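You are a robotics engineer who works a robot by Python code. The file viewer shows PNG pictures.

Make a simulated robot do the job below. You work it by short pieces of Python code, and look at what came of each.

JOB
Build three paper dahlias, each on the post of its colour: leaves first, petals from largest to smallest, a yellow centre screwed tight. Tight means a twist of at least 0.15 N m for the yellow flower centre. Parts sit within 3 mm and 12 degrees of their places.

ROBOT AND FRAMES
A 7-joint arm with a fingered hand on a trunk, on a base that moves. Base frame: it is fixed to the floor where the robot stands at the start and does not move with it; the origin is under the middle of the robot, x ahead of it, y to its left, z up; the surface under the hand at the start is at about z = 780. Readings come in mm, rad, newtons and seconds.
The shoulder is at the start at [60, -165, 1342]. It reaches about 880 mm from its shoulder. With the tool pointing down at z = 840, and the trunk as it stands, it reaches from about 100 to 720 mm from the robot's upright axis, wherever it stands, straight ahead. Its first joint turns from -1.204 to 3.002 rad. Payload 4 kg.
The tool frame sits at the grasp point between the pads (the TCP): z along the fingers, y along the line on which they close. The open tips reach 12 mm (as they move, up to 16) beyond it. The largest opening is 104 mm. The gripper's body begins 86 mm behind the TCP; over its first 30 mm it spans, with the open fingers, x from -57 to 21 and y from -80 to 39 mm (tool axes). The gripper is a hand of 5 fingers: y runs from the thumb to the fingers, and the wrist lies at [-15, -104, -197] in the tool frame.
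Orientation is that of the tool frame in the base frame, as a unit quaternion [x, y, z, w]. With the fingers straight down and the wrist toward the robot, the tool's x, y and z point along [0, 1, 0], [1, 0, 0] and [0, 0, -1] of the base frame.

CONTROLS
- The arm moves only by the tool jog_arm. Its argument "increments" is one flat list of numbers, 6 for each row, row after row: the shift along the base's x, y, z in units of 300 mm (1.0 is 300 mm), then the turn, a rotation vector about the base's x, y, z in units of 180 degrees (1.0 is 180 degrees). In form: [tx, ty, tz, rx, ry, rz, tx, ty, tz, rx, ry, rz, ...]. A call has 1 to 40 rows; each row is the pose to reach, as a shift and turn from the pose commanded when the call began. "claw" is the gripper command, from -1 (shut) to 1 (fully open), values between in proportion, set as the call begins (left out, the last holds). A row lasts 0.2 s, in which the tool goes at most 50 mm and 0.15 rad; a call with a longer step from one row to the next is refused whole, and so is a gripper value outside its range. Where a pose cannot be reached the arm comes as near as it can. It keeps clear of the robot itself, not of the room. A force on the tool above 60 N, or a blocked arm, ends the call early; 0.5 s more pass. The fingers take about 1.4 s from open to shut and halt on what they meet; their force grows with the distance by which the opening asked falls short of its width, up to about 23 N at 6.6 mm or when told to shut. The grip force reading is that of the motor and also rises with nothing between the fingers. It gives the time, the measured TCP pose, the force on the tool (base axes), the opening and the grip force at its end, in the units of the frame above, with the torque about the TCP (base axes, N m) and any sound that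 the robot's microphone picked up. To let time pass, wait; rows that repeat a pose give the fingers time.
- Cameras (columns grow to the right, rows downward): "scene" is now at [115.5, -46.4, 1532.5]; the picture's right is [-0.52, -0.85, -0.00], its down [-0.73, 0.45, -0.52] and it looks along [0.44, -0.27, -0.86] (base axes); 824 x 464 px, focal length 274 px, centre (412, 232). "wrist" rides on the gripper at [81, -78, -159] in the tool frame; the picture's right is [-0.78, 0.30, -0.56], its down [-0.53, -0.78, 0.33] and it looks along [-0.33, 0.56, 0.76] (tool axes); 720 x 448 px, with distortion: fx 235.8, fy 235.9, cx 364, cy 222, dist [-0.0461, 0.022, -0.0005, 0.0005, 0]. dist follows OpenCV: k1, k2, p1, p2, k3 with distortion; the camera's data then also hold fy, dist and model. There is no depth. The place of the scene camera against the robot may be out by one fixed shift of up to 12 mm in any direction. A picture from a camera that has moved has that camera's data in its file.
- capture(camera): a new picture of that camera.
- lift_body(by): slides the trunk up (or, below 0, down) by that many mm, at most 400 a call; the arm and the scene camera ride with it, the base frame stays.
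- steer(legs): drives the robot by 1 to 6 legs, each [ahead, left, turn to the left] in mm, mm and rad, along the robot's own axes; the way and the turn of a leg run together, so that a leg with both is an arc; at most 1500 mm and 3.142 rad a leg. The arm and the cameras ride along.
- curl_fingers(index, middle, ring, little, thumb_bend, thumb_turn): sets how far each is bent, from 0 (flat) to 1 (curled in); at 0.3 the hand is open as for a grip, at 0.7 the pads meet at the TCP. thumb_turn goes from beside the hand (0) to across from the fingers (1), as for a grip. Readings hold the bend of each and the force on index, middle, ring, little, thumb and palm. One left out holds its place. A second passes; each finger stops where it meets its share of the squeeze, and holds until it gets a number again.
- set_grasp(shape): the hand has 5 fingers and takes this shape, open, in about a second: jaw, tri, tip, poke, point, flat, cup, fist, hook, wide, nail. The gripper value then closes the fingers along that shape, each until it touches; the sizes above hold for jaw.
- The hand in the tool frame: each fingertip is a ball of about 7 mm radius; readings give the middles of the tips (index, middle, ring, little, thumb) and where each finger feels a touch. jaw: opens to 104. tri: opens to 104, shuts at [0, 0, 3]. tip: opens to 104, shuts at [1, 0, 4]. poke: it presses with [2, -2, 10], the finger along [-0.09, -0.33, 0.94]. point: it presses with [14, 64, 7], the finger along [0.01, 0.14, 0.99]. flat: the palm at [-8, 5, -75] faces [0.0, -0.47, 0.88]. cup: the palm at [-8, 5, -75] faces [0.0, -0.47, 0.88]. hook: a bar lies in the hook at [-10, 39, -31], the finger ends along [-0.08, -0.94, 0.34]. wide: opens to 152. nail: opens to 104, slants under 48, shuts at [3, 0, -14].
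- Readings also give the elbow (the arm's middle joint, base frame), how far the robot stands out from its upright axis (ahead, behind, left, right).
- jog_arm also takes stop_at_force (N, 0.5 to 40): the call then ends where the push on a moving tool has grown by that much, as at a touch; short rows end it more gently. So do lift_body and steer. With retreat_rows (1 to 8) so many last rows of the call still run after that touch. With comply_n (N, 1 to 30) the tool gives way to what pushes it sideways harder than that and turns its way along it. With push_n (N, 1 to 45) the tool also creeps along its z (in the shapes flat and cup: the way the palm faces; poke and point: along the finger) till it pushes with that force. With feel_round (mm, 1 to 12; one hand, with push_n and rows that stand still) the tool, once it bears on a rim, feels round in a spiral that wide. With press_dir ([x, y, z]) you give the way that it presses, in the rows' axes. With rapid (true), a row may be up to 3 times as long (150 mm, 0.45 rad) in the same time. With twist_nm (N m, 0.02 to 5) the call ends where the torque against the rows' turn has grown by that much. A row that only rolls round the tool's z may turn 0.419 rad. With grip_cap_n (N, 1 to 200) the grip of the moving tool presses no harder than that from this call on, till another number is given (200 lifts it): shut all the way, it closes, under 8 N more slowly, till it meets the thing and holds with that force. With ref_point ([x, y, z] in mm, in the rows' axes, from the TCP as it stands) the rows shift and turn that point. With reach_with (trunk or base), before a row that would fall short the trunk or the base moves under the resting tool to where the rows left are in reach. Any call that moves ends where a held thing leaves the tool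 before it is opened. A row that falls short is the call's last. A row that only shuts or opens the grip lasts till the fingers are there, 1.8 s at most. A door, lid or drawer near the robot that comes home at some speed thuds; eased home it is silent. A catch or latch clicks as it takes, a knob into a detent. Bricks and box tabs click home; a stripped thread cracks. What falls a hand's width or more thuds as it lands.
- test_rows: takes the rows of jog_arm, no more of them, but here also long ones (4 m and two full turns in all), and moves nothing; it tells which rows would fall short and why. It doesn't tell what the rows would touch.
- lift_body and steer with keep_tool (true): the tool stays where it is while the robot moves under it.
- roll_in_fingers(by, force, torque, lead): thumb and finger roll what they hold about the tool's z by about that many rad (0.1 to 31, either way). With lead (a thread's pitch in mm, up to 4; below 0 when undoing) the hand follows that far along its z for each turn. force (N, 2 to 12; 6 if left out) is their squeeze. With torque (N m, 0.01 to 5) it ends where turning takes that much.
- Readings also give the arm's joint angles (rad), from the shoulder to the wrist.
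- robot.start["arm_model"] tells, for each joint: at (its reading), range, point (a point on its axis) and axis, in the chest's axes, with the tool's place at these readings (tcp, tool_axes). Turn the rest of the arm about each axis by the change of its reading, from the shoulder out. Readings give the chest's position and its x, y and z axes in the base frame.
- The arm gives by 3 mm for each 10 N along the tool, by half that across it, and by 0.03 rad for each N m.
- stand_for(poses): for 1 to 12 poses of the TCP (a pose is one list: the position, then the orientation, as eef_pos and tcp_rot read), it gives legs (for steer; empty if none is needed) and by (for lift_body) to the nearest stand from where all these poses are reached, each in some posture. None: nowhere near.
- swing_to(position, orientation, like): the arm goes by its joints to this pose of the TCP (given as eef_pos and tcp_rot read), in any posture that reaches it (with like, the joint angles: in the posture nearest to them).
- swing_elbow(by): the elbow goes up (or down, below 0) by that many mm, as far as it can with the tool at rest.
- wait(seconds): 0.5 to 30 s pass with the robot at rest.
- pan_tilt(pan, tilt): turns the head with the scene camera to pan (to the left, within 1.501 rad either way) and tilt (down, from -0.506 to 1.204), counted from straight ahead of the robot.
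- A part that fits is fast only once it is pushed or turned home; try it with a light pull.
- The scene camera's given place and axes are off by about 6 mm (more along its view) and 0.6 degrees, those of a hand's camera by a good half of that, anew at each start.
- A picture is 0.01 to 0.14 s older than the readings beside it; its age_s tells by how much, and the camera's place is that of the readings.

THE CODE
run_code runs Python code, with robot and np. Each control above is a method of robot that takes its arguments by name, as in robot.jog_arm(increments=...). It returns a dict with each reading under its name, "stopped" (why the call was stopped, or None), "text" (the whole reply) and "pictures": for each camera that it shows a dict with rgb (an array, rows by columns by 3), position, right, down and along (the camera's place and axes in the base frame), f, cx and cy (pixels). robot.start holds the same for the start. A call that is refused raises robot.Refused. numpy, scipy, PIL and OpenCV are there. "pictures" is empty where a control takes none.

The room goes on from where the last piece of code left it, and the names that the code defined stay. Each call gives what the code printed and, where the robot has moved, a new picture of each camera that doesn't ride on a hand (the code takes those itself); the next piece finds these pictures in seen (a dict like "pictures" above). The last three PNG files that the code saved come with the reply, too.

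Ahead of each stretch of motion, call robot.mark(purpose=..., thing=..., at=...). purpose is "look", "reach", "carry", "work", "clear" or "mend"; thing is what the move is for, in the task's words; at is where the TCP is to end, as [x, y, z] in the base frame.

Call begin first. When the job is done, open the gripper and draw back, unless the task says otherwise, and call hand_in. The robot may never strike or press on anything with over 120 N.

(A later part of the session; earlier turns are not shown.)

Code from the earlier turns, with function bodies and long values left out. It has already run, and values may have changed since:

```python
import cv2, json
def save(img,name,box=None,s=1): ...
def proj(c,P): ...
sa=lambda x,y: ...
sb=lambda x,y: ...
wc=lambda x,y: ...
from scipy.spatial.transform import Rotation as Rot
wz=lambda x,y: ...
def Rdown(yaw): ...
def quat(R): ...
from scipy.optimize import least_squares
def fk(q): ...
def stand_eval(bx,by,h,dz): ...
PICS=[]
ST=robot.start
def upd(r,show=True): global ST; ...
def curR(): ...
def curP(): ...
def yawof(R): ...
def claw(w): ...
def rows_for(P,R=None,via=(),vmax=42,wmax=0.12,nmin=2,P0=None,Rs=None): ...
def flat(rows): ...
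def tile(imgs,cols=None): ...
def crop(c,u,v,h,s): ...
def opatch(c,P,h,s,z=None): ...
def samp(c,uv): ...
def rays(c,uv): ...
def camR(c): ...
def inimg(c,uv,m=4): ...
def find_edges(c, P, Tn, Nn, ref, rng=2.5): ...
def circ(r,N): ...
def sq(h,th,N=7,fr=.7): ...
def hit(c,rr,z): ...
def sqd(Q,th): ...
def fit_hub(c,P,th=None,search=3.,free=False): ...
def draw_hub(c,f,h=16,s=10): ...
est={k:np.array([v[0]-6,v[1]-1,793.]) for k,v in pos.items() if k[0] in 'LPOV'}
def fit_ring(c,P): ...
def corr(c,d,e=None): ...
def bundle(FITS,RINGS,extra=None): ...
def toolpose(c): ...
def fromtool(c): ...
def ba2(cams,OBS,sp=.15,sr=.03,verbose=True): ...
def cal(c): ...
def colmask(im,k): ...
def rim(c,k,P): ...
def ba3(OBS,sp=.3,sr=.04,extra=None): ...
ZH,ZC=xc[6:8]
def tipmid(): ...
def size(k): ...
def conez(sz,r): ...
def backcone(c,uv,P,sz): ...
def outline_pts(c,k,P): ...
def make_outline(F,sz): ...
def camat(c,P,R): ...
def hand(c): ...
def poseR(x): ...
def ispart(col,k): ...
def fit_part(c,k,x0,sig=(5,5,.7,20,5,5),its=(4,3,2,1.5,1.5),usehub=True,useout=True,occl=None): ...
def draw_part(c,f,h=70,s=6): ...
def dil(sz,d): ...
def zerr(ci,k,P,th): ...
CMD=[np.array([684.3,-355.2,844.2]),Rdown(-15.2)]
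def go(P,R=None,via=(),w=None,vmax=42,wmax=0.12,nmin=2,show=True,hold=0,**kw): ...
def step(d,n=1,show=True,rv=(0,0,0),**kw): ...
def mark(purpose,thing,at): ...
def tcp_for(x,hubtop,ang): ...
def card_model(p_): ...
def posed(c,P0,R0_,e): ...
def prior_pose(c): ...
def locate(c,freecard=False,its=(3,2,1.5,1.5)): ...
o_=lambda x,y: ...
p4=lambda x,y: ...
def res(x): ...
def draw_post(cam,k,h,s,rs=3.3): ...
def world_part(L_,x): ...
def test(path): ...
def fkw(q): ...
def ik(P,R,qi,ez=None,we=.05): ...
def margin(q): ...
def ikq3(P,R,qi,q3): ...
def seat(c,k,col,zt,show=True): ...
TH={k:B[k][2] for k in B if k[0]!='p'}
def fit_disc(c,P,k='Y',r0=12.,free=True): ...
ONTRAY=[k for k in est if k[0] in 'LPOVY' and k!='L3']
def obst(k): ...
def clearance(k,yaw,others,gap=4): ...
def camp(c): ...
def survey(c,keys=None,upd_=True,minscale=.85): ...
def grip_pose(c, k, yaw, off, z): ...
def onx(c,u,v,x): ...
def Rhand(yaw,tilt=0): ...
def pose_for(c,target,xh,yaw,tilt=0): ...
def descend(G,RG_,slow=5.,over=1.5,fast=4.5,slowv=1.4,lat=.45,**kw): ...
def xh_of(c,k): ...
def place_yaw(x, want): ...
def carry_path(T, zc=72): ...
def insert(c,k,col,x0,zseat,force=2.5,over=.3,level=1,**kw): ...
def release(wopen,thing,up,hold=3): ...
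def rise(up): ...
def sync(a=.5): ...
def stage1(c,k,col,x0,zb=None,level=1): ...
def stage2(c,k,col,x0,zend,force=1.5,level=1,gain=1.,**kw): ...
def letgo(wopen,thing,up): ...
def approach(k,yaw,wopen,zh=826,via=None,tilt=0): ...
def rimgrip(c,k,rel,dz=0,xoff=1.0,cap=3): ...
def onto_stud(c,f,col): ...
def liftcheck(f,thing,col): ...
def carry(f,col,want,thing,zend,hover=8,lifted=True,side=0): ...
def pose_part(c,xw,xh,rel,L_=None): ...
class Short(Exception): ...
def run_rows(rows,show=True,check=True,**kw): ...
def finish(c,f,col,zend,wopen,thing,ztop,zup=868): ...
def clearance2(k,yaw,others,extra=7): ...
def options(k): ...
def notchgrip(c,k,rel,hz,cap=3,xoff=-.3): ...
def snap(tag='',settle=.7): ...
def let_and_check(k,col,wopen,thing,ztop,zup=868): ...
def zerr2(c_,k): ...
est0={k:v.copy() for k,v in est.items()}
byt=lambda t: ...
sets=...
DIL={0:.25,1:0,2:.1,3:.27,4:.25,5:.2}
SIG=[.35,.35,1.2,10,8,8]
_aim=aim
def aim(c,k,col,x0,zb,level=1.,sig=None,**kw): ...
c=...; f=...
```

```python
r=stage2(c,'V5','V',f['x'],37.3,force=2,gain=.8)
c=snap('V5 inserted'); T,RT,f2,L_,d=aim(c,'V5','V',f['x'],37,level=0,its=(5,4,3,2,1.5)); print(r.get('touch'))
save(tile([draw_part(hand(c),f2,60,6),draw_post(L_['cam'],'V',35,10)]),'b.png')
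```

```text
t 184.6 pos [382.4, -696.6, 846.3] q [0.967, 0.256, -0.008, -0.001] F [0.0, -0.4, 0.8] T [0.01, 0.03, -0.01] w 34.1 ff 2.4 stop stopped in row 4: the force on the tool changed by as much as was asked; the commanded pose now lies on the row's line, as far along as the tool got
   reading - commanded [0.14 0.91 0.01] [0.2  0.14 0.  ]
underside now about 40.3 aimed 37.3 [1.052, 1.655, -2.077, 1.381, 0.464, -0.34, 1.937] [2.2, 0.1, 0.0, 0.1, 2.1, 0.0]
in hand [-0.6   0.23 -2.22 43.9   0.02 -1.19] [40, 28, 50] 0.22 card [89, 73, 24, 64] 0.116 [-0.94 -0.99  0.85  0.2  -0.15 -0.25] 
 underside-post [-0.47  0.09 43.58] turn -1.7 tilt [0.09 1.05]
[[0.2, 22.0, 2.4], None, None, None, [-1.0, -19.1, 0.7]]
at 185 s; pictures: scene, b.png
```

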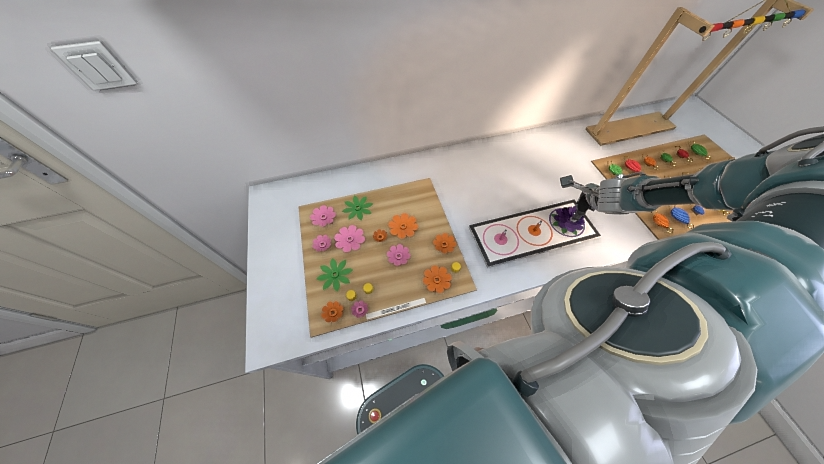

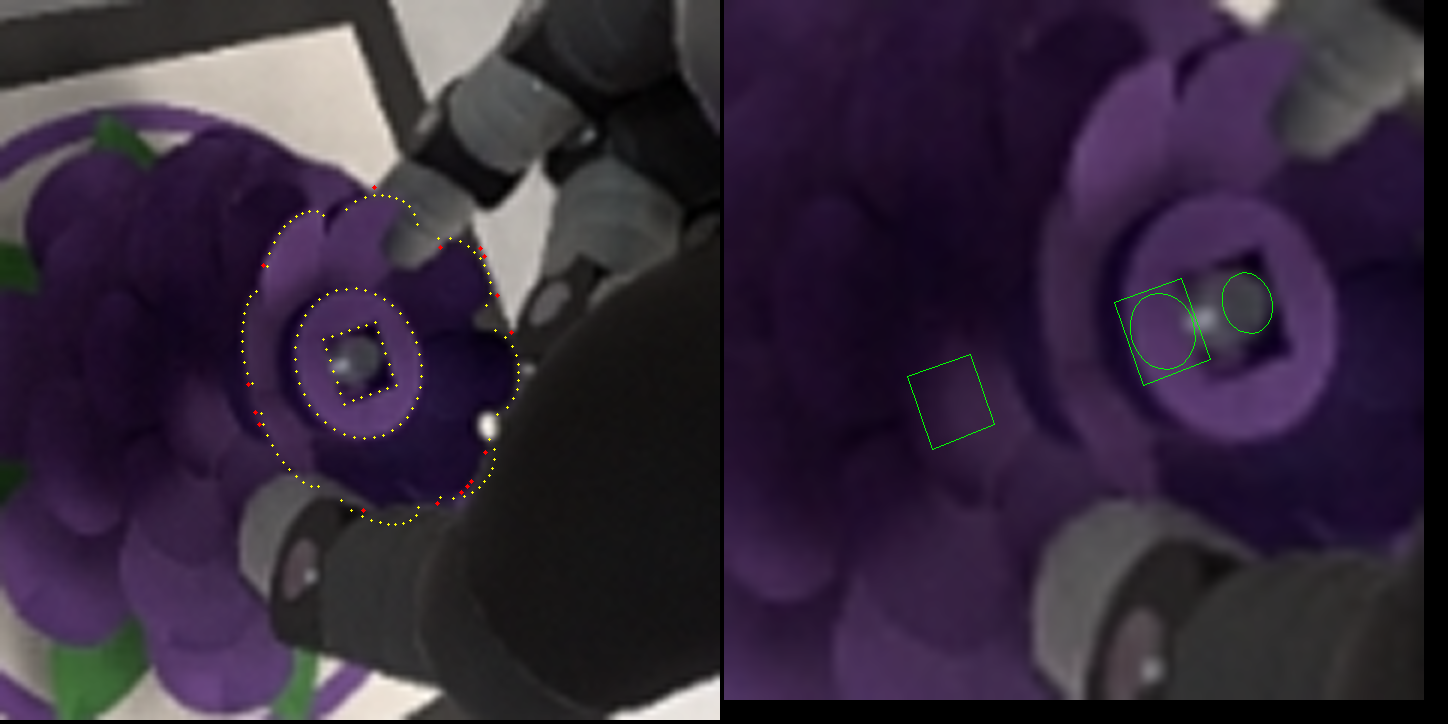

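```python
c=snap('V5 rest',0)
save(c['rgb'],'a.png',None,2)
print(ST['text'])
```

```text
clock: 184.6
eef_pos: [382.4, -696.6, 846.3]
tcp_rot: [0.967, 0.256, -0.008, -0.001]
contact_force: [0.0, -0.4, 0.8]
torque: [0.01, 0.03, -0.01]
width: 34.1
finger_force: 2.4
shape: tip
bend: [0.56, 0.96, 0.98, 0.99, 0.57, 1.0]
finger forces: [2.2, 0.1, 0.0, 0.1, 2.1, 0.0]
fingertips: [[-0.3, 24.9, 4.0], [-8.7, -3.4, -51.3], [-24.7, -5.6, -59.6], [-35.2, -7.7, -65.2], [-0.5, -23.9, 3.0]]
touch: [[0.2, 22.0, 2.4], -, -, -, [-1.0, -19.1, 0.7]]
joint angles: [1.052, 1.655, -2.077, 1.381, 0.464, -0.34, 1.937]
elbow: [167.3, -505.7, 1309.6]
joints allow a turn about the tool's z of: [2.094, -0.349]
trunk travel left (down, up): [-807.0, 103.0]
robot x, y, heading: [119.7, -1.2, 0.0]
stands out: [302.0, 240.0, 240.0, 749.0]
chest position: [121.4, -6.0, 1312.4]
chest axes: [[1.0, -0.0001, -0.0004], [0.0001, 1.0, 0.0047], [0.0004, -0.0047, 1.0]]
head pan, tilt: [-0.548, 1.026]
stopped in row 4: the force on the tool changed by as much as was asked; the commanded pose now lies on the row's line, as far along as the tool got
at 185 s; pictures: a.png
```

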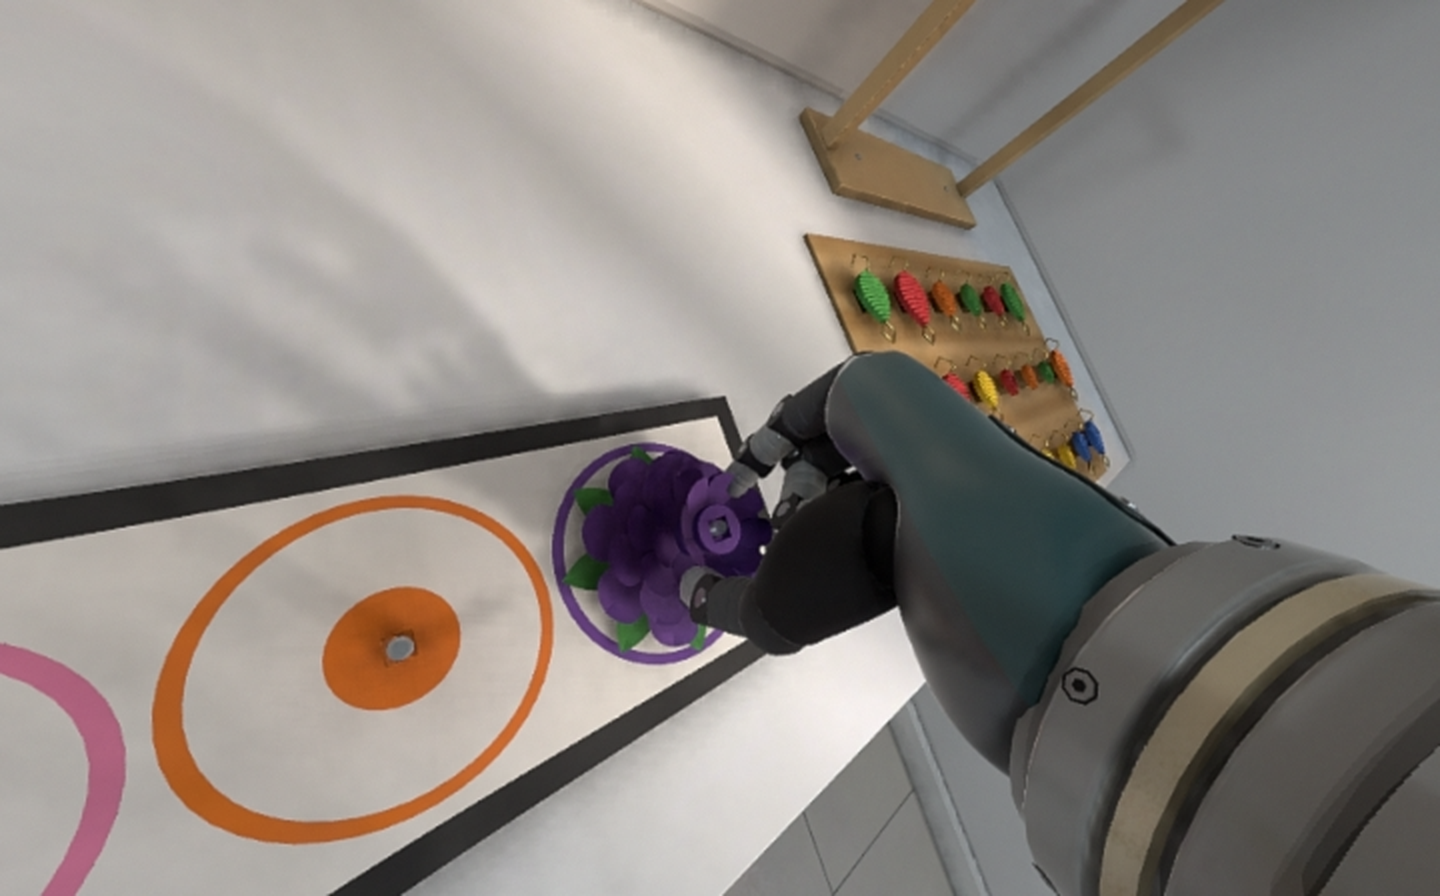

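```python
T,RT,f2,L_,d=aim(c,'V5','V',f2['x'],43.6,level=0)
print(T-CMD[0],CMD[0],curP())
save(tile([crop(c,358,264,40,10),draw_part(hand(c),f2,40,10)]),'a.png')
```

```text
in hand [-0.54  0.19 -2.32 43.61 -0.   -1.28] [40, 28, 49] 0.22 card [88, 73, 24, 64] 0.116 [-0.95 -0.99  0.85  0.2  -0.16 -0.25] 
 underside-post [-0.48  0.02 43.48] turn -2.0 tilt [0.06 1.14]
[ 0.49 -0.01  0.12] [ 382.26 -697.51  846.29] [ 382.4 -696.6  846.3]
at 185 s; pictures: a.png
```

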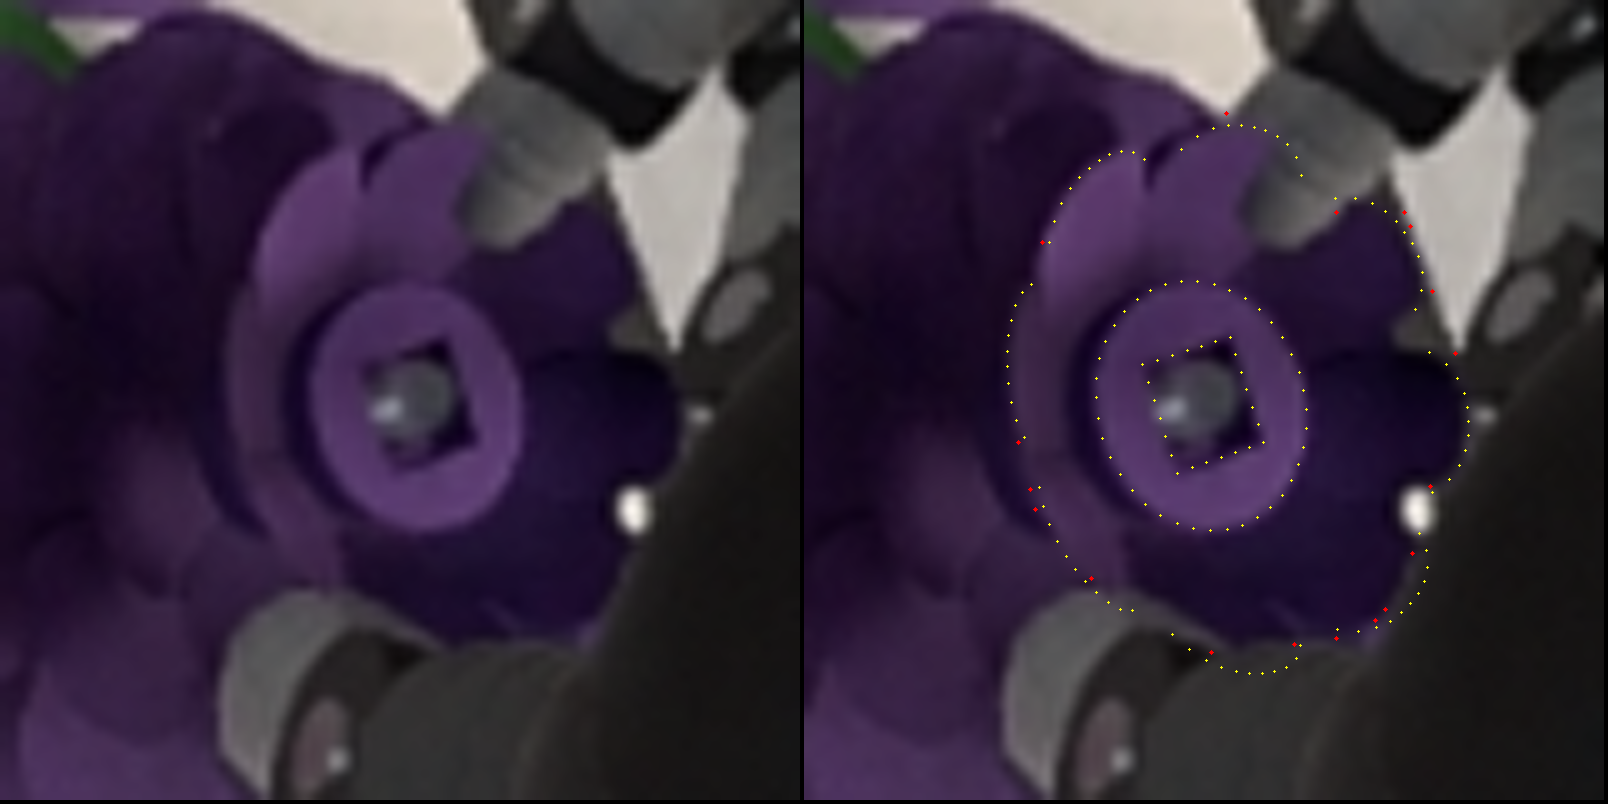

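```python
mark('carry','smallest purple petals',T)
rv=Rot.from_matrix(RT@CMD[1].T).as_rotvec()/np.pi
r=run_rows([[.6/300,0,.3/300,*rv]])
c=snap('V5 trued'); T,RT,f2,L_,d=aim(c,'V5','V',f2['x'],43.6,level=0)
```

```text
t 185.2 pos [382.9, -696.4, 846.5] q [0.962, 0.272, -0.008, -0.001] F [1.1, 0.0, 0.5] T [0.02, 0.03, -0.01] w 33.5 ff 2.5 stop None
   reading - commanded [ 0.04  1.11 -0.09] [ 0.21  0.15 -0.09]
in hand [-0.01  0.09 -2.22 44.2  -0.25 -0.82] [40, 25, 45] 0.23 card [90, 73, 24, 65] 0.121 [-1.   -0.9   0.71  0.24 -0.07 -0.18] 
 underside-post [ 0.13 -0.27 43.69] turn 0.6 tilt [0.55 0.83]
at 185 s; pictures: scene
```

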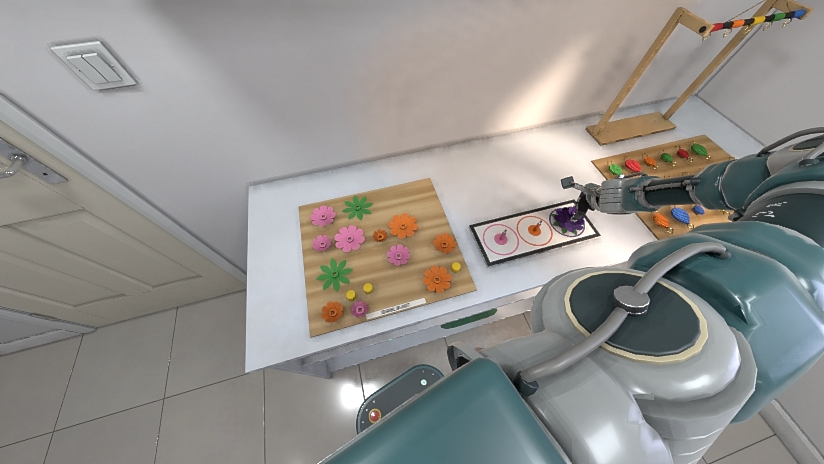

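```python
mark('clear','smallest purple petals',np.r_[CMD[0][:2],868])
r=run_rows([[0,0,.5/300,0,0,0]],claw=claw(46),grip_cap_n=200); print(r['finger forces'],r['fingertips'][0],r['fingertips'][4])
c=snap('V5 let go'); f1,L_=seat(c,'V5','V',42); f1b,_=seat(c,'V5','V',46.5)
save(tile([crop(c,350,268,50,8),draw_part(L_['cam'],f1,50,8)]),'a.png')
```

```text
t 186.7 pos [383.6, -697.4, 847.5] q [0.962, 0.272, -0.008, -0.001] F [1.0, -0.2, -0.5] T [0.0, 0.05, -0.01] w 46.1 ff 0.1 stop None
   reading - commanded [0.74 0.11 0.41] [ 0.21  0.15 -0.09]
[0.0, 0.0, 0.1, 0.1, 0.1, 0.1] [-0.5, 30.4, 4.4] [0.3, -31.5, 3.0]
seat V5 [ 0.43  2.25 44.84  1.38  1.33 -0.41] [37, 20, 63] 0.24
seat V5 [ 0.05  0.77 44.46  1.97  8.76 -0.02] [20, 15, 40] 0.29
at 187 s; pictures: scene, a.png
```

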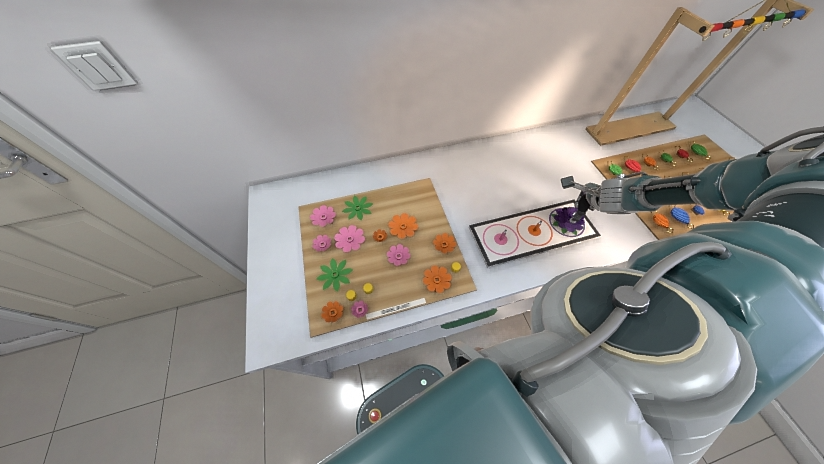

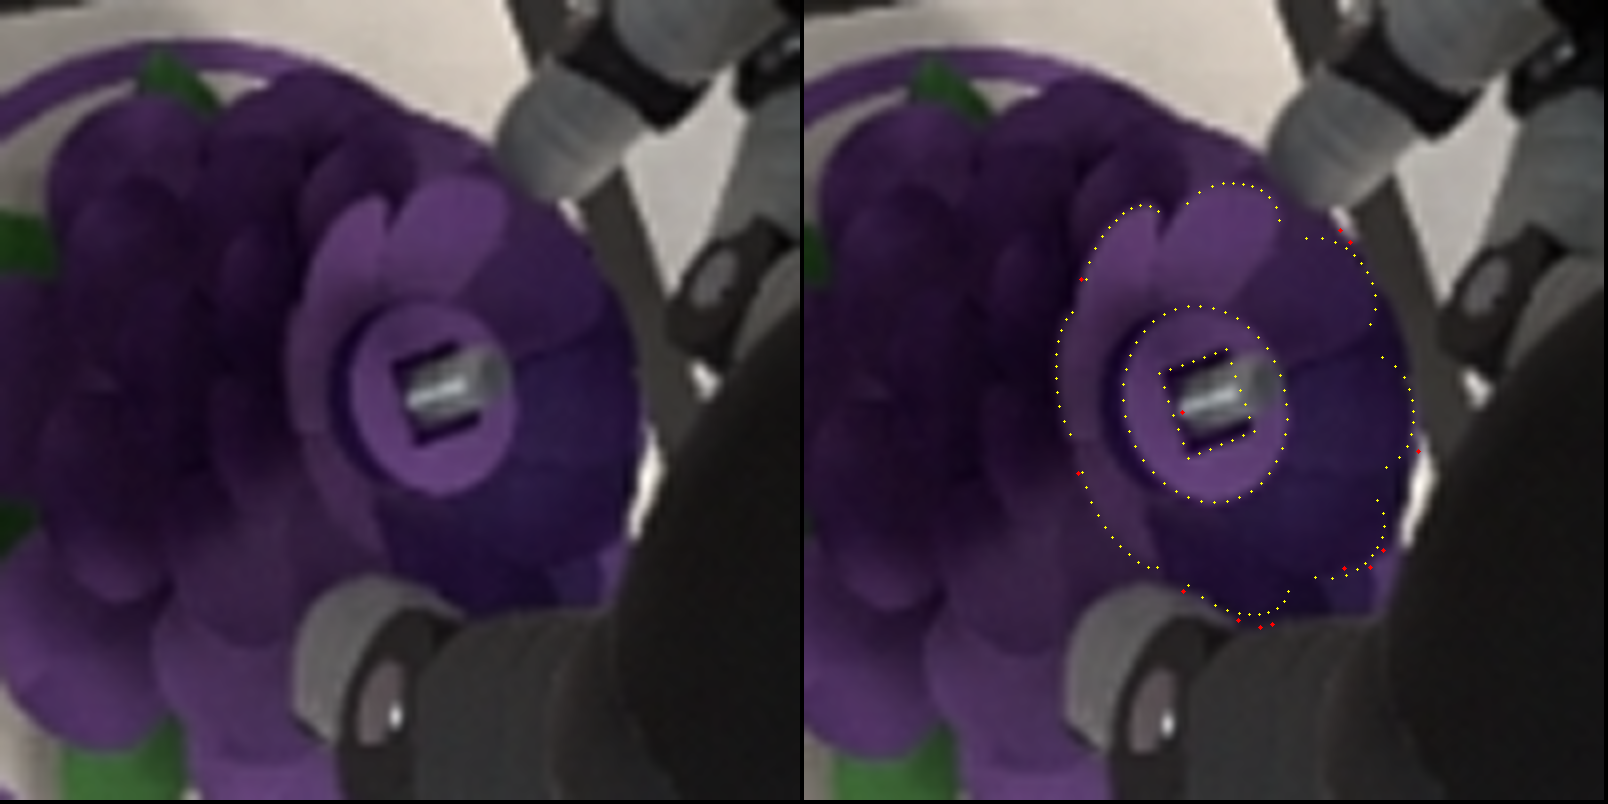

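```python
ONTRAY.remove('V5') if 'V5' in ONTRAY else None
print(type(PICS),len(PICS), ONTRAY)
L=[]
items=list(PICS.items()) if isinstance(PICS,dict) else list(enumerate(PICS))
for i,p in items:
    cc=p if isinstance(p,dict) else p[1]
    try: cm=camp(cc)
    except Exception as e: continue
    for k in('Y1','Y2','Y3'):
        P=np.r_[est[k][:2],796]; D=(P-cm['position'])@camR(cm)
        if D[2]<30: continue
        uv=proj(cm,P)[0]
        if 25<uv[0]<695 and 25<uv[1]<423 and np.hypot(*D[:2])/D[2]<1.9:
            v=P-cm['position']; el=np.degrees(np.arctan2(-v[2],np.hypot(*v[:2])))
            px=cc['rgb'][int(uv[1]),int(uv[0])].astype(int)
            if px[0]>px[2]+40 and px[1]>px[2]+35: L.append((round(np.linalg.norm(v)),round(el),i,cc.get('tag'),k,uv))
L.sort(key=lambda t:t[0])
for l in L[:24]: print(l)
```

```text
<class 'list'> 87 ['L1', 'L2', 'P1', 'P2', 'P3', 'P4', 'P5', 'O1', 'O2', 'O3', 'O4', 'O5', 'Y1', 'Y2', 'Y3']
(167, 69, 28, 'V1 nail shut', 'Y1', array([195.39, 239.32]))
(168, 69, 27, 'V1 nail low', 'Y1', array([195.62, 239.85]))
(170, 67, 28, 'V1 nail shut', 'Y2', array([278.09, 231.79]))
(171, 72, 23, 'V1 shut', 'Y1', array([202.47, 227.48]))
(171, 72, 24, 'V1 after', 'Y1', array([202.47, 227.48]))
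(171, 72, 25, 'V1 reopened', 'Y1', array([202.46, 227.4 ]))
(171, 67, 27, 'V1 nail low', 'Y2', array([277.84, 232.28]))
(172, 72, 22, 'V1 low', 'Y1', array([202.49, 228.88]))
(178, 66, 23, 'V1 shut', 'Y2', array([280.58, 228.12]))
(178, 66, 24, 'V1 after', 'Y2', array([280.58, 228.12]))
(178, 66, 25, 'V1 reopened', 'Y2', array([280.56, 228.05]))
(179, 66, 22, 'V1 low', 'Y2', array([280.22, 229.3 ]))
(189, 60, 37, 'V2 low', 'Y1', array([320.78, 419.96]))
(189, 60, 38, 'V2 shut', 'Y1', array([320.65, 420.11]))
(203, 73, 26, 'V1 nail hover', 'Y1', array([202.13, 257.17]))
(203, 53, 37, 'V2 low', 'Y2', array([371.75, 366.16]))
(203, 53, 38, 'V2 shut', 'Y2', array([371.67, 366.27]))
(205, 75, 21, 'over V1', 'Y1', array([201.47, 242.75]))
(205, 71, 26, 'V1 nail hover', 'Y2', array([270.74, 248.3 ]))
(207, 73, 29, 'V1 lifted', 'Y1', array([203.34, 259.44]))
(207, 62, 36, 'over V2 c', 'Y1', array([307.11, 412.26]))
(209, 71, 29, 'V1 lifted', 'Y2', array([270.65, 250.89]))
(211, 70, 21, 'over V1', 'Y2', array([268.62, 241.05]))
(219, 57, 36, 'over V2 c', 'Y2', array([356.24, 364.05]))
at 187 s; pictures: none, as the robot has not moved
```

```python
L.sort(key=lambda t:t[1])
for l in L[:10]: print(l)
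sel=L[:6]+[l for l in L if l[2] in(28,37)][:4]
ims=[]
for l in sel[:8]:
    cc=PICS[l[2]]; cc=cc if isinstance(cc,dict) else cc[1]
    ims.append(crop(cc,*l[5],26,8))
save(tile(ims,4),'a.png')
```

```text
(267, 38, 78, 'V5 low', 'Y3', array([446.83, 312.87]))
(267, 38, 79, 'V5 shut', 'Y3', array([446.77, 312.77]))
(267, 38, 80, 'V5 shut b', 'Y3', array([446.77, 312.77]))
(708, 47, 0, 'start', 'Y1', array([100.33,  79.54]))
(584, 50, 2, 'lowered', 'Y2', array([ 34.91, 102.16]))
(584, 50, 3, 'nail open', 'Y2', array([ 35.49, 102.15]))
(682, 50, 0, 'start', 'Y2', array([127.91,  99.5 ]))
(203, 53, 37, 'V2 low', 'Y2', array([371.75, 366.16]))
(203, 53, 38, 'V2 shut', 'Y2', array([371.67, 366.27]))
(639, 54, 1, 'steered', 'Y2', array([ 62.88, 134.43]))
at 187 s; pictures: a.png
```

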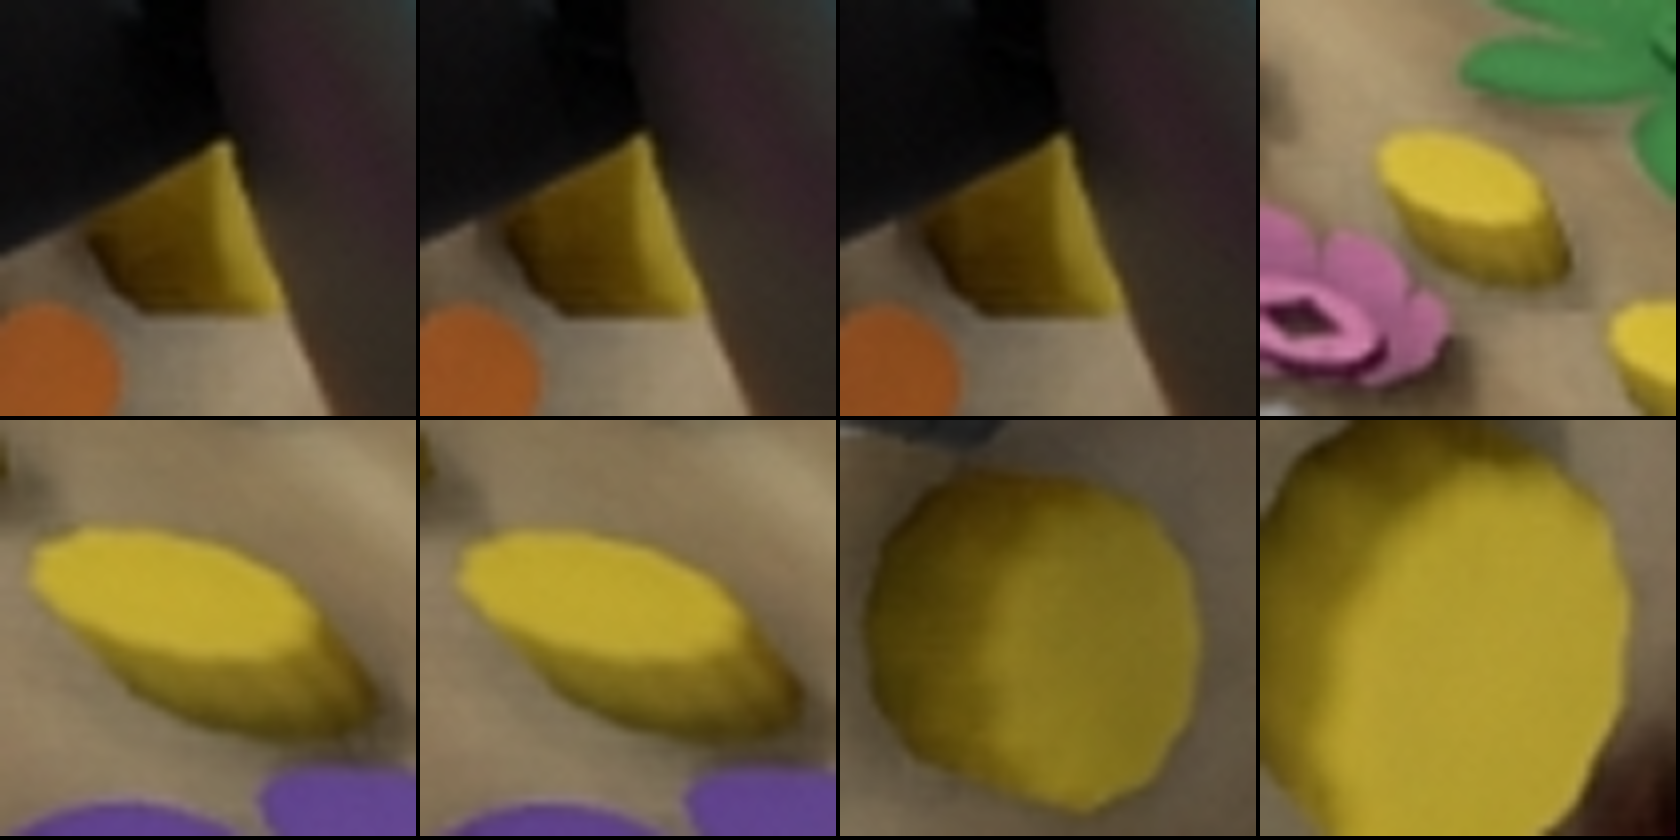

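```python
YR,YH=12.0,17.
def isyel(col):
    col=np.asarray(col,float); return (col[:,2]<.48*col[:,0])&(col[:,1]>.66*col[:,0])&(col[:,0]>28)
def cyl_model(c,x,r,h):
    R=poseR(x); v=R.T@(c['position']-x[:3]); a0=np.arctan2(v[1],v[0]); da=np.arccos(min(1,r/np.hypot(*v[:2])))
    A=np.linspace(0,2*np.pi,48,endpoint=False); B=a0+np.linspace(-da,da,26)[1:-1]
    U=lambda a:np.c_[np.cos(a),np.sin(a),0*a]; V=lambda a:np.c_[-np.sin(a),np.cos(a),0*a]
    S=np.repeat([a0-da,a0+da],6); zs=np.tile(np.linspace(.12,.88,6),2)
    unit=np.r_[U(A),U(B),U(S)]; zz=np.r_[0*A,0*B+1,zs]
    T=np.r_[V(A),V(B),np.tile([0,0,1.],(12,1))]
    near=np.cos(A-a0)>np.cos(da)
    kind=np.r_[np.where(near,1,0),0*B+2,0*S+3].astype(int)
    return unit,zz,T,kind
def fit_cyl(c,x0,sig=(4,4,4,.01,3,3),rh=None,sigrh=(.01,.01),its=(5,3,2,1.5,1.5)):
    x0=np.r_[x0,(YR,YH) if rh is None else rh].astype(float); x=x0.copy(); sg=np.r_[sig,sigrh]
    for rg in its:
        unit,zz,T,kind=cyl_model(c,x,x[6],x[7]); R=poseR(x)
        pts=lambda y:y[:3]+(unit*y[6]-np.outer(zz,[0,0,y[7]]))@poseR(y).T
        Pw=pts(x); Tw=T@R.T; Nw=unit@R.T
        uv=proj(c,Pw); t=proj(c,Pw+.1*Tw)-uv; t/=np.linalg.norm(t,axis=1)[:,None]; m=np.c_[-t[:,1],t[:,0]]; m*=np.sign((m*(proj(c,Pw+.1*Nw)-uv)).sum(1))[:,None]
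        ref=samp(c,uv-m*(rg+.8)); e,g,s=find_edges(c,Pw,Tw,Nw,ref[:,None,:],rg)
        ins=samp(c,e-m*1.6); out=samp(c,e+m*1.8)
        w_=np.clip((g-3)/10,0,1)*isyel(ins)*np.where(kind==1,isyel(out)*.6,~isyel(out))
        o=least_squares(lambda y:np.r_[w_*((proj(c,pts(y))-e)*m).sum(1)/.35,(y-x0)/sg],x,loss='cauchy',f_scale=max(1,rg-.8)); x=o.x
    rs=o.fun[:-8]*.35; good=(w_>.2)&(abs(rs)<.6)
    return dict(x=x[:6],rh=x[6:],k='Y',n=[int((good&(kind==j)).sum()) for j in range(4)],rms=round(float(np.sqrt(np.mean(rs[good]**2))),2),E=e,good=good,W=w_,M=pts(x))
def draw_cyl(c,f,h=40,s=8):
    uv0=np.round(proj(c,f['x'][:3]-[0,0,7])[0]).astype(int); im=crop(c,*uv0,h,s).copy(); tp=lambda uv:((uv-uv0+h+.5)*s).astype(int)
    for q in tp(proj(c,f['M'])): cv2.circle(im,tuple(map(int,q)),2,(0,0,255),-1)
    for q in tp(f['E'][(f['W']>.2)&~f['good']]): cv2.circle(im,tuple(map(int,q)),2,(255,0,0),-1)
    return im
ims=[]
for i,k in((37,'Y2'),(37,'Y1'),(36,'Y2'),(27,'Y2'),(27,'Y1'),(26,'Y2')):
    cc=PICS[i]; cm=camp(cc)
    f=fit_cyl(cm,[*est[k][:2],804,0,0,0],sig=(3,3,.01,.01,.01,.01),sigrh=(1,4)); print(i,k,f['x'][:3],f['rh'],f['n'],f['rms']); ims.append(draw_cyl(cm,f,32,8))
save(tile(ims,3),'a.png'); print({k:est[k] for k in('Y1','Y2','Y3')})
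```

```text
37 Y2 [504.27 -72.18 804.  ] [12.34 19.84] [23, 17, 22, 6] 0.26
37 Y1 [510.25 -24.23 804.  ] [12.41 19.89] [10, 17, 19, 2] 0.29
36 Y2 [504.17 -72.22 804.  ] [12.25 19.89] [25, 18, 19, 7] 0.29
27 Y2 [504.5  -72.12 804.  ] [12.31 19.04] [26, 18, 16, 5] 0.27
27 Y1 [510.44 -24.73 804.  ] [12.2 20.1] [22, 18, 11, 3] 0.27
26 Y2 [504.69 -72.21 804.  ] [12.28 19.6 ] [24, 18, 15, 6] 0.26
{'Y1': array([508.21, -26.18, 804.  ]), 'Y2': array([503.68, -72.93, 804.  ]), 'Y3': array([ 433.76, -311.85,  804.  ])}
at 187 s; pictures: a.png
```

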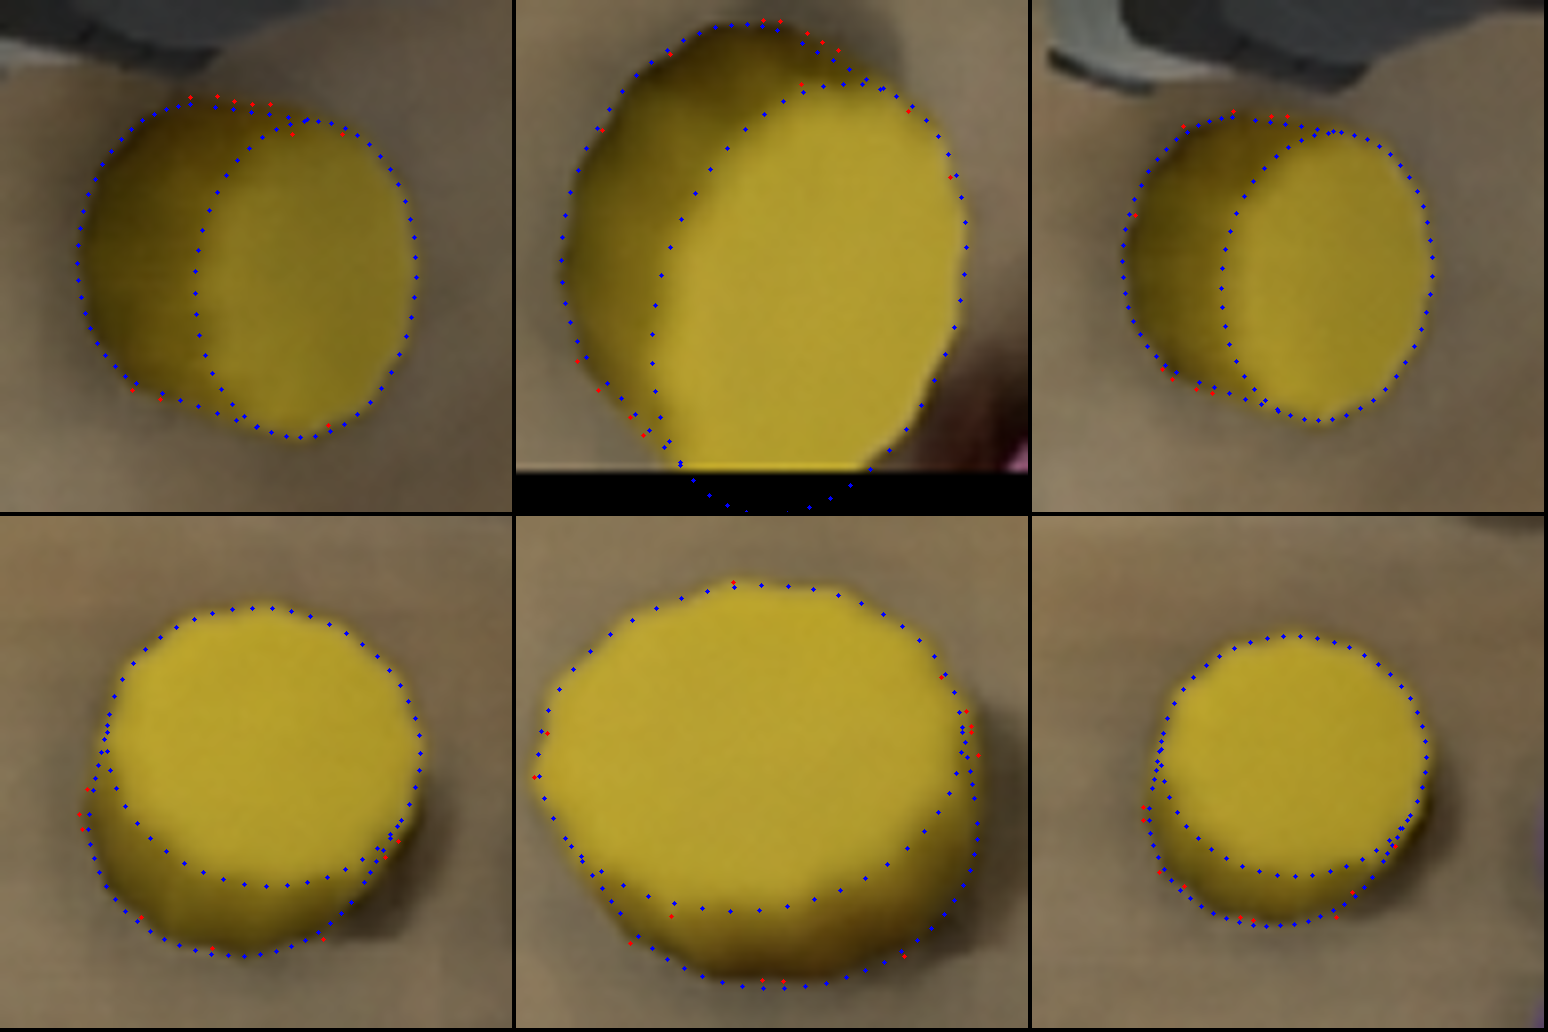

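```python
def fit_cyl(c,x0,sig=(4,4,4,.01,3,3),rh=None,sigrh=(.01,.01,.01),its=(5,3,2,1.5,1.5),base=None):
    x0=np.r_[x0,YDIM if rh is None else rh].astype(float); x=x0.copy(); sg=np.r_[sig,sigrh]
    for rg in its:
        unit,zz,T,kind=cyl_model(c,x,x[8],x[7]); R=poseR(x)
        pts=lambda y:y[:3]+(unit*np.where(kind<2,y[6],y[8])[:,None]-np.outer(zz,[0,0,y[7]]))@poseR(y).T
        Pw=pts(x); Tw=T@R.T; Nw=unit@R.T
        uv=proj(c,Pw); t=proj(c,Pw+.1*Tw)-uv; t/=np.linalg.norm(t,axis=1)[:,None]; m=np.c_[-t[:,1],t[:,0]]; m*=np.sign((m*(proj(c,Pw+.1*Nw)-uv)).sum(1))[:,None]
        ref=samp(c,uv-m*(rg+.8)); e,g,s=find_edges(c,Pw,Tw,Nw,ref[:,None,:],rg)
        ins=samp(c,e-m*1.6); out=samp(c,e+m*1.8)
        w_=np.clip((g-3)/10,0,1)*isyel(ins)*np.where(kind==1,isyel(out)*.4,~isyel(out))
        o=least_squares(lambda y:np.r_[w_*((proj(c,pts(y))-e)*m).sum(1)/.35,(y-x0)/sg,0 if base is None else (y[2]-y[7]-base)/.05],x,loss='cauchy',f_scale=max(1,rg-.8)); x=o.x
    rs=o.fun[:-10]*.35; good=(w_>.2)&(abs(rs)<.6)
    return dict(x=x[:6],rh=x[6:],k='Y',n=[int((good&(kind==j)).sum()) for j in range(4)],rms=round(float(np.sqrt(np.mean(rs[good]**2))),2),E=e,good=good,W=w_,M=pts(x))
YDIM=(12.2,18.,12.8)
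ims=[]
for i,k in((37,'Y2'),(37,'Y1'),(36,'Y2'),(27,'Y2'),(27,'Y1'),(26,'Y2'),(22,'Y2'),(21,'Y2'),(21,'Y1')):
    cc=PICS[i]; cm=camp(cc)
    f=fit_cyl(cm,[*{'Y1':(510.3,-24.4),'Y2':(504.3,-72.2)}[k],804.8,0,0,0],sig=(3,3,30,.01,.01,.01),sigrh=(3,30,3),base=786.8); print(i,k,f['x'][:3],f['rh'],f['n'],f['rms']); ims.append(draw_cyl(cm,f,32,8))
save(tile(ims[:6],3),'a.png')
```

```text
37 Y2 [505.17 -71.71 805.58] [11.97 18.78 12.83] [22, 18, 24, 11] 0.22
37 Y1 [510.73 -24.16 804.91] [12.14 18.11 12.96] [12, 18, 22, 9] 0.26
36 Y2 [504.89 -71.73 805.44] [12.02 18.64 12.7 ] [25, 18, 24, 11] 0.25
27 Y2 [504.21 -72.   804.85] [12.16 18.05 12.56] [26, 20, 17, 6] 0.25
27 Y1 [510.29 -24.8  804.49] [12.12 17.69 12.79] [23, 19, 10, 8] 0.27
26 Y2 [504.2  -71.95 805.64] [12.13 18.84 12.33] [24, 19, 15, 6] 0.23
22 Y2 [504.56 -72.25 805.16] [12.14 18.36 12.28] [25, 21, 20, 0] 0.25
21 Y2 [505.52 -73.66 797.18] [12.67 10.38 12.81] [24, 21, 3, 3] 0.18
21 Y1 [512.74 -24.88 792.39] [13.05  5.59 12.96] [24, 18, 2, 2] 0.24
at 187 s; pictures: a.png
```

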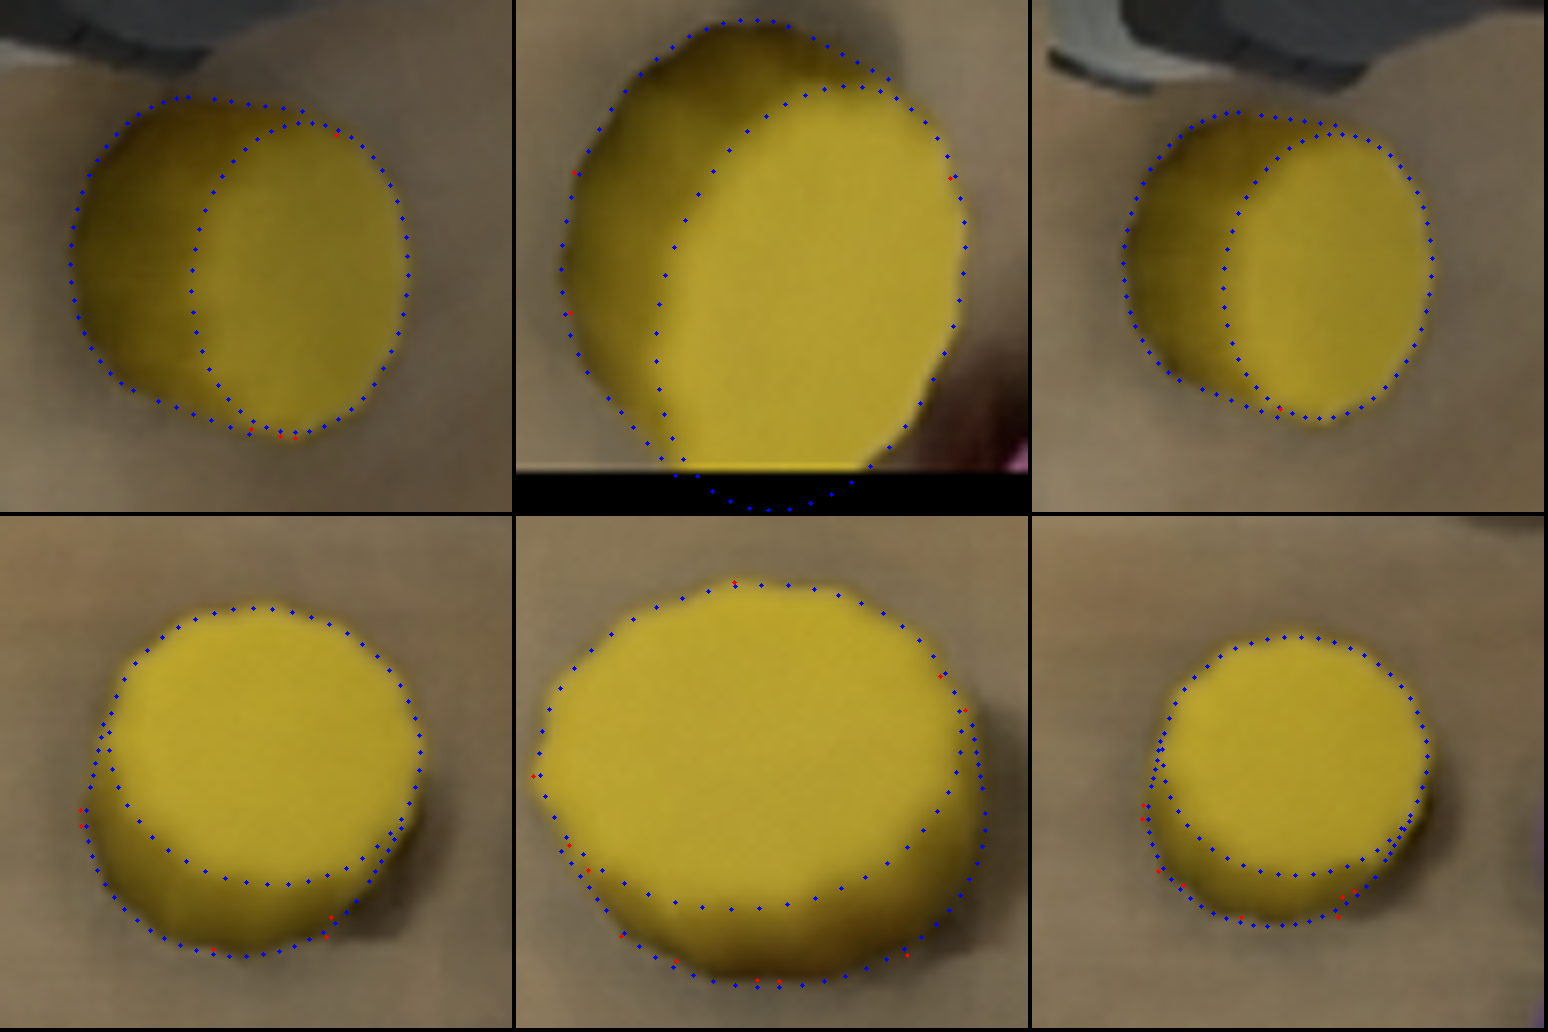

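```python
YDIM=(12.1,18.3,12.8); ZY=805.1
est['Y1']=np.array([510.4,-24.4,ZY]); est['Y2']=np.array([504.6,-72.,ZY]); est['Y3']=np.array([434.,-311.5,ZY])
def leave_and_go(H,R,up=18,ztop=876,via2=None):
    # straight up first, then a flowing path over the posts to H; the turn starts once the tips are clear
    sync(.4); P0=CMD[0]; d=H-P0; L=np.linalg.norm(d[:2])
    via=[P0+[0,0,up],np.r_[(P0+d*min(.25,60/L))[:2],max(ztop,P0[2]+up+4)],np.r_[(H-d*min(.35,110/L))[:2],max(H[2]+25,ztop-8)]] if via2 is None else [P0+[0,0,up],*via2]
    rows=rows_for(H,R,via,P0=P0,Rs=CMD[1])
    dist=np.r_[0,np.cumsum(np.linalg.norm(np.diff(np.r_[[np.zeros(3)],rows[:,:3]],axis=0),axis=1))][1:]*300
    s=np.clip((dist-up)/(dist[-1]-up),0,1); rows[:,3:]=np.outer(s,rows[-1,3:])
    return rows
H=np.r_[est['Y3'][:2],830]; rows=leave_and_go(H,Rdown(-40)); print(np.round(rows[:,:3]*300+CMD[0]),robot.test_rows(increments=flat(rows))['text'].split('\n')[0])
print(robot.stand_for(poses=[[*est['Y3'][:2],804,*Rot.from_matrix(Rdown(-40)).as_quat()]])['text'][:200])
```

```text
[[ 383. -697.  853.]
 [ 383. -697.  865.]
 [ 385. -686.  871.]
 [ 390. -648.  876.]
 [ 395. -608.  876.]
 [ 400. -569.  875.]
 [ 405. -530.  874.]
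 [ 410. -490.  872.]
 [ 416. -452.  870.]
 [ 421. -414.  867.]
 [ 425. -376.  858.]
 [ 429. -348.  847.]
 [ 432. -328.  838.]
 [ 433. -316.  832.]
 [ 434. -312.  830.]] every row is in reach
legs: []
by: 0.0
at 187 s; pictures: scene
```

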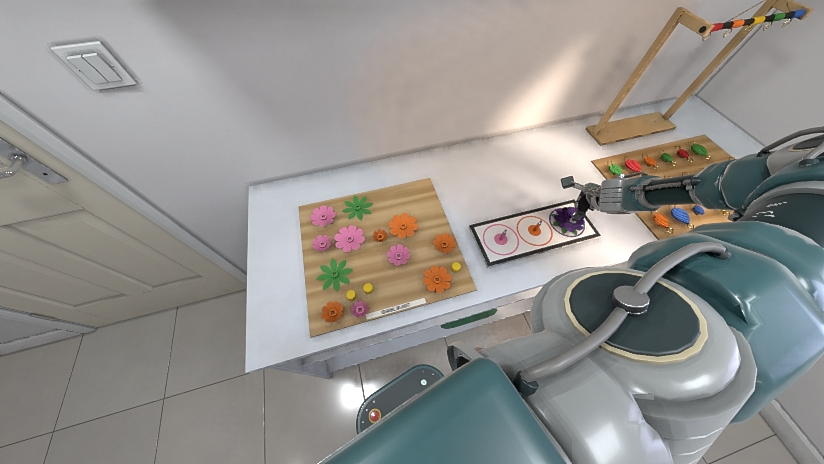

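```python
mark('reach','yellow centre for the purple dahlia',np.r_[est['Y3'][:2],804.5])
r=run_rows(rows); print(r['joint angles'],r['fingertips']); sync(.5)
c=snap('over Y3'); sv=survey(c,minscale=.8)
cm=camp(c); f=fit_cyl(cm,[*est['Y3'],0,0,0],sig=(4,4,.01,.01,.01,.01)); print(f['x'],f['n'],f['rms'])
save(c['rgb'],'a.png',None,2); save(draw_cyl(cm,f),'b.png')
```

```text
t 190.3 pos [434.9, -311.2, 830.9] q [0.907, 0.422, 0.001, -0.001] F [-1.1, 0.2, -0.2] T [0.0, -0.01, 0.0] w 46.1 ff 0.1 stop None
   reading - commanded [0.9 0.3 0.9] [ 0.15 -0.06 -0.1 ]
[1.065, 1.258, -2.178, 2.196, 0.028, -1.285, 2.334] [[-0.5, 30.4, 4.4], [-9.5, -3.1, -48.8], [-24.6, -6.4, -55.3], [-36.4, -7.5, -62.3], [0.3, -31.5, 3.0]]
P3 [ 547.98 -190.98] moved [-1.28 -0.41] th -14.8 -14.8 [40, 28, 87] 0.24
O1 [ 630.22 -252.73] moved [-1.08 -0.33] th -14.9 -14.8 [32, 21, 87] 0.3
O2 [ 430.99 -246.94] moved [0.1  0.05] th -20.5 -20.2 [40, 28, 88] 0.2
O3 [ 512.53 -326.54] moved [0.8  0.99] th -14.8 -14.9 [40, 28, 85] 0.18
O5 [ 630.89 -174.15] moved [-2.02 -0.52] th -41.7 -42.3 [40, 28, 84] 0.23
[ 433.67 -311.48  805.1    -0.     -0.     -0.  ] [25, 21, 23, 4] 0.26
at 190 s; pictures: scene, a.png, b.png
```

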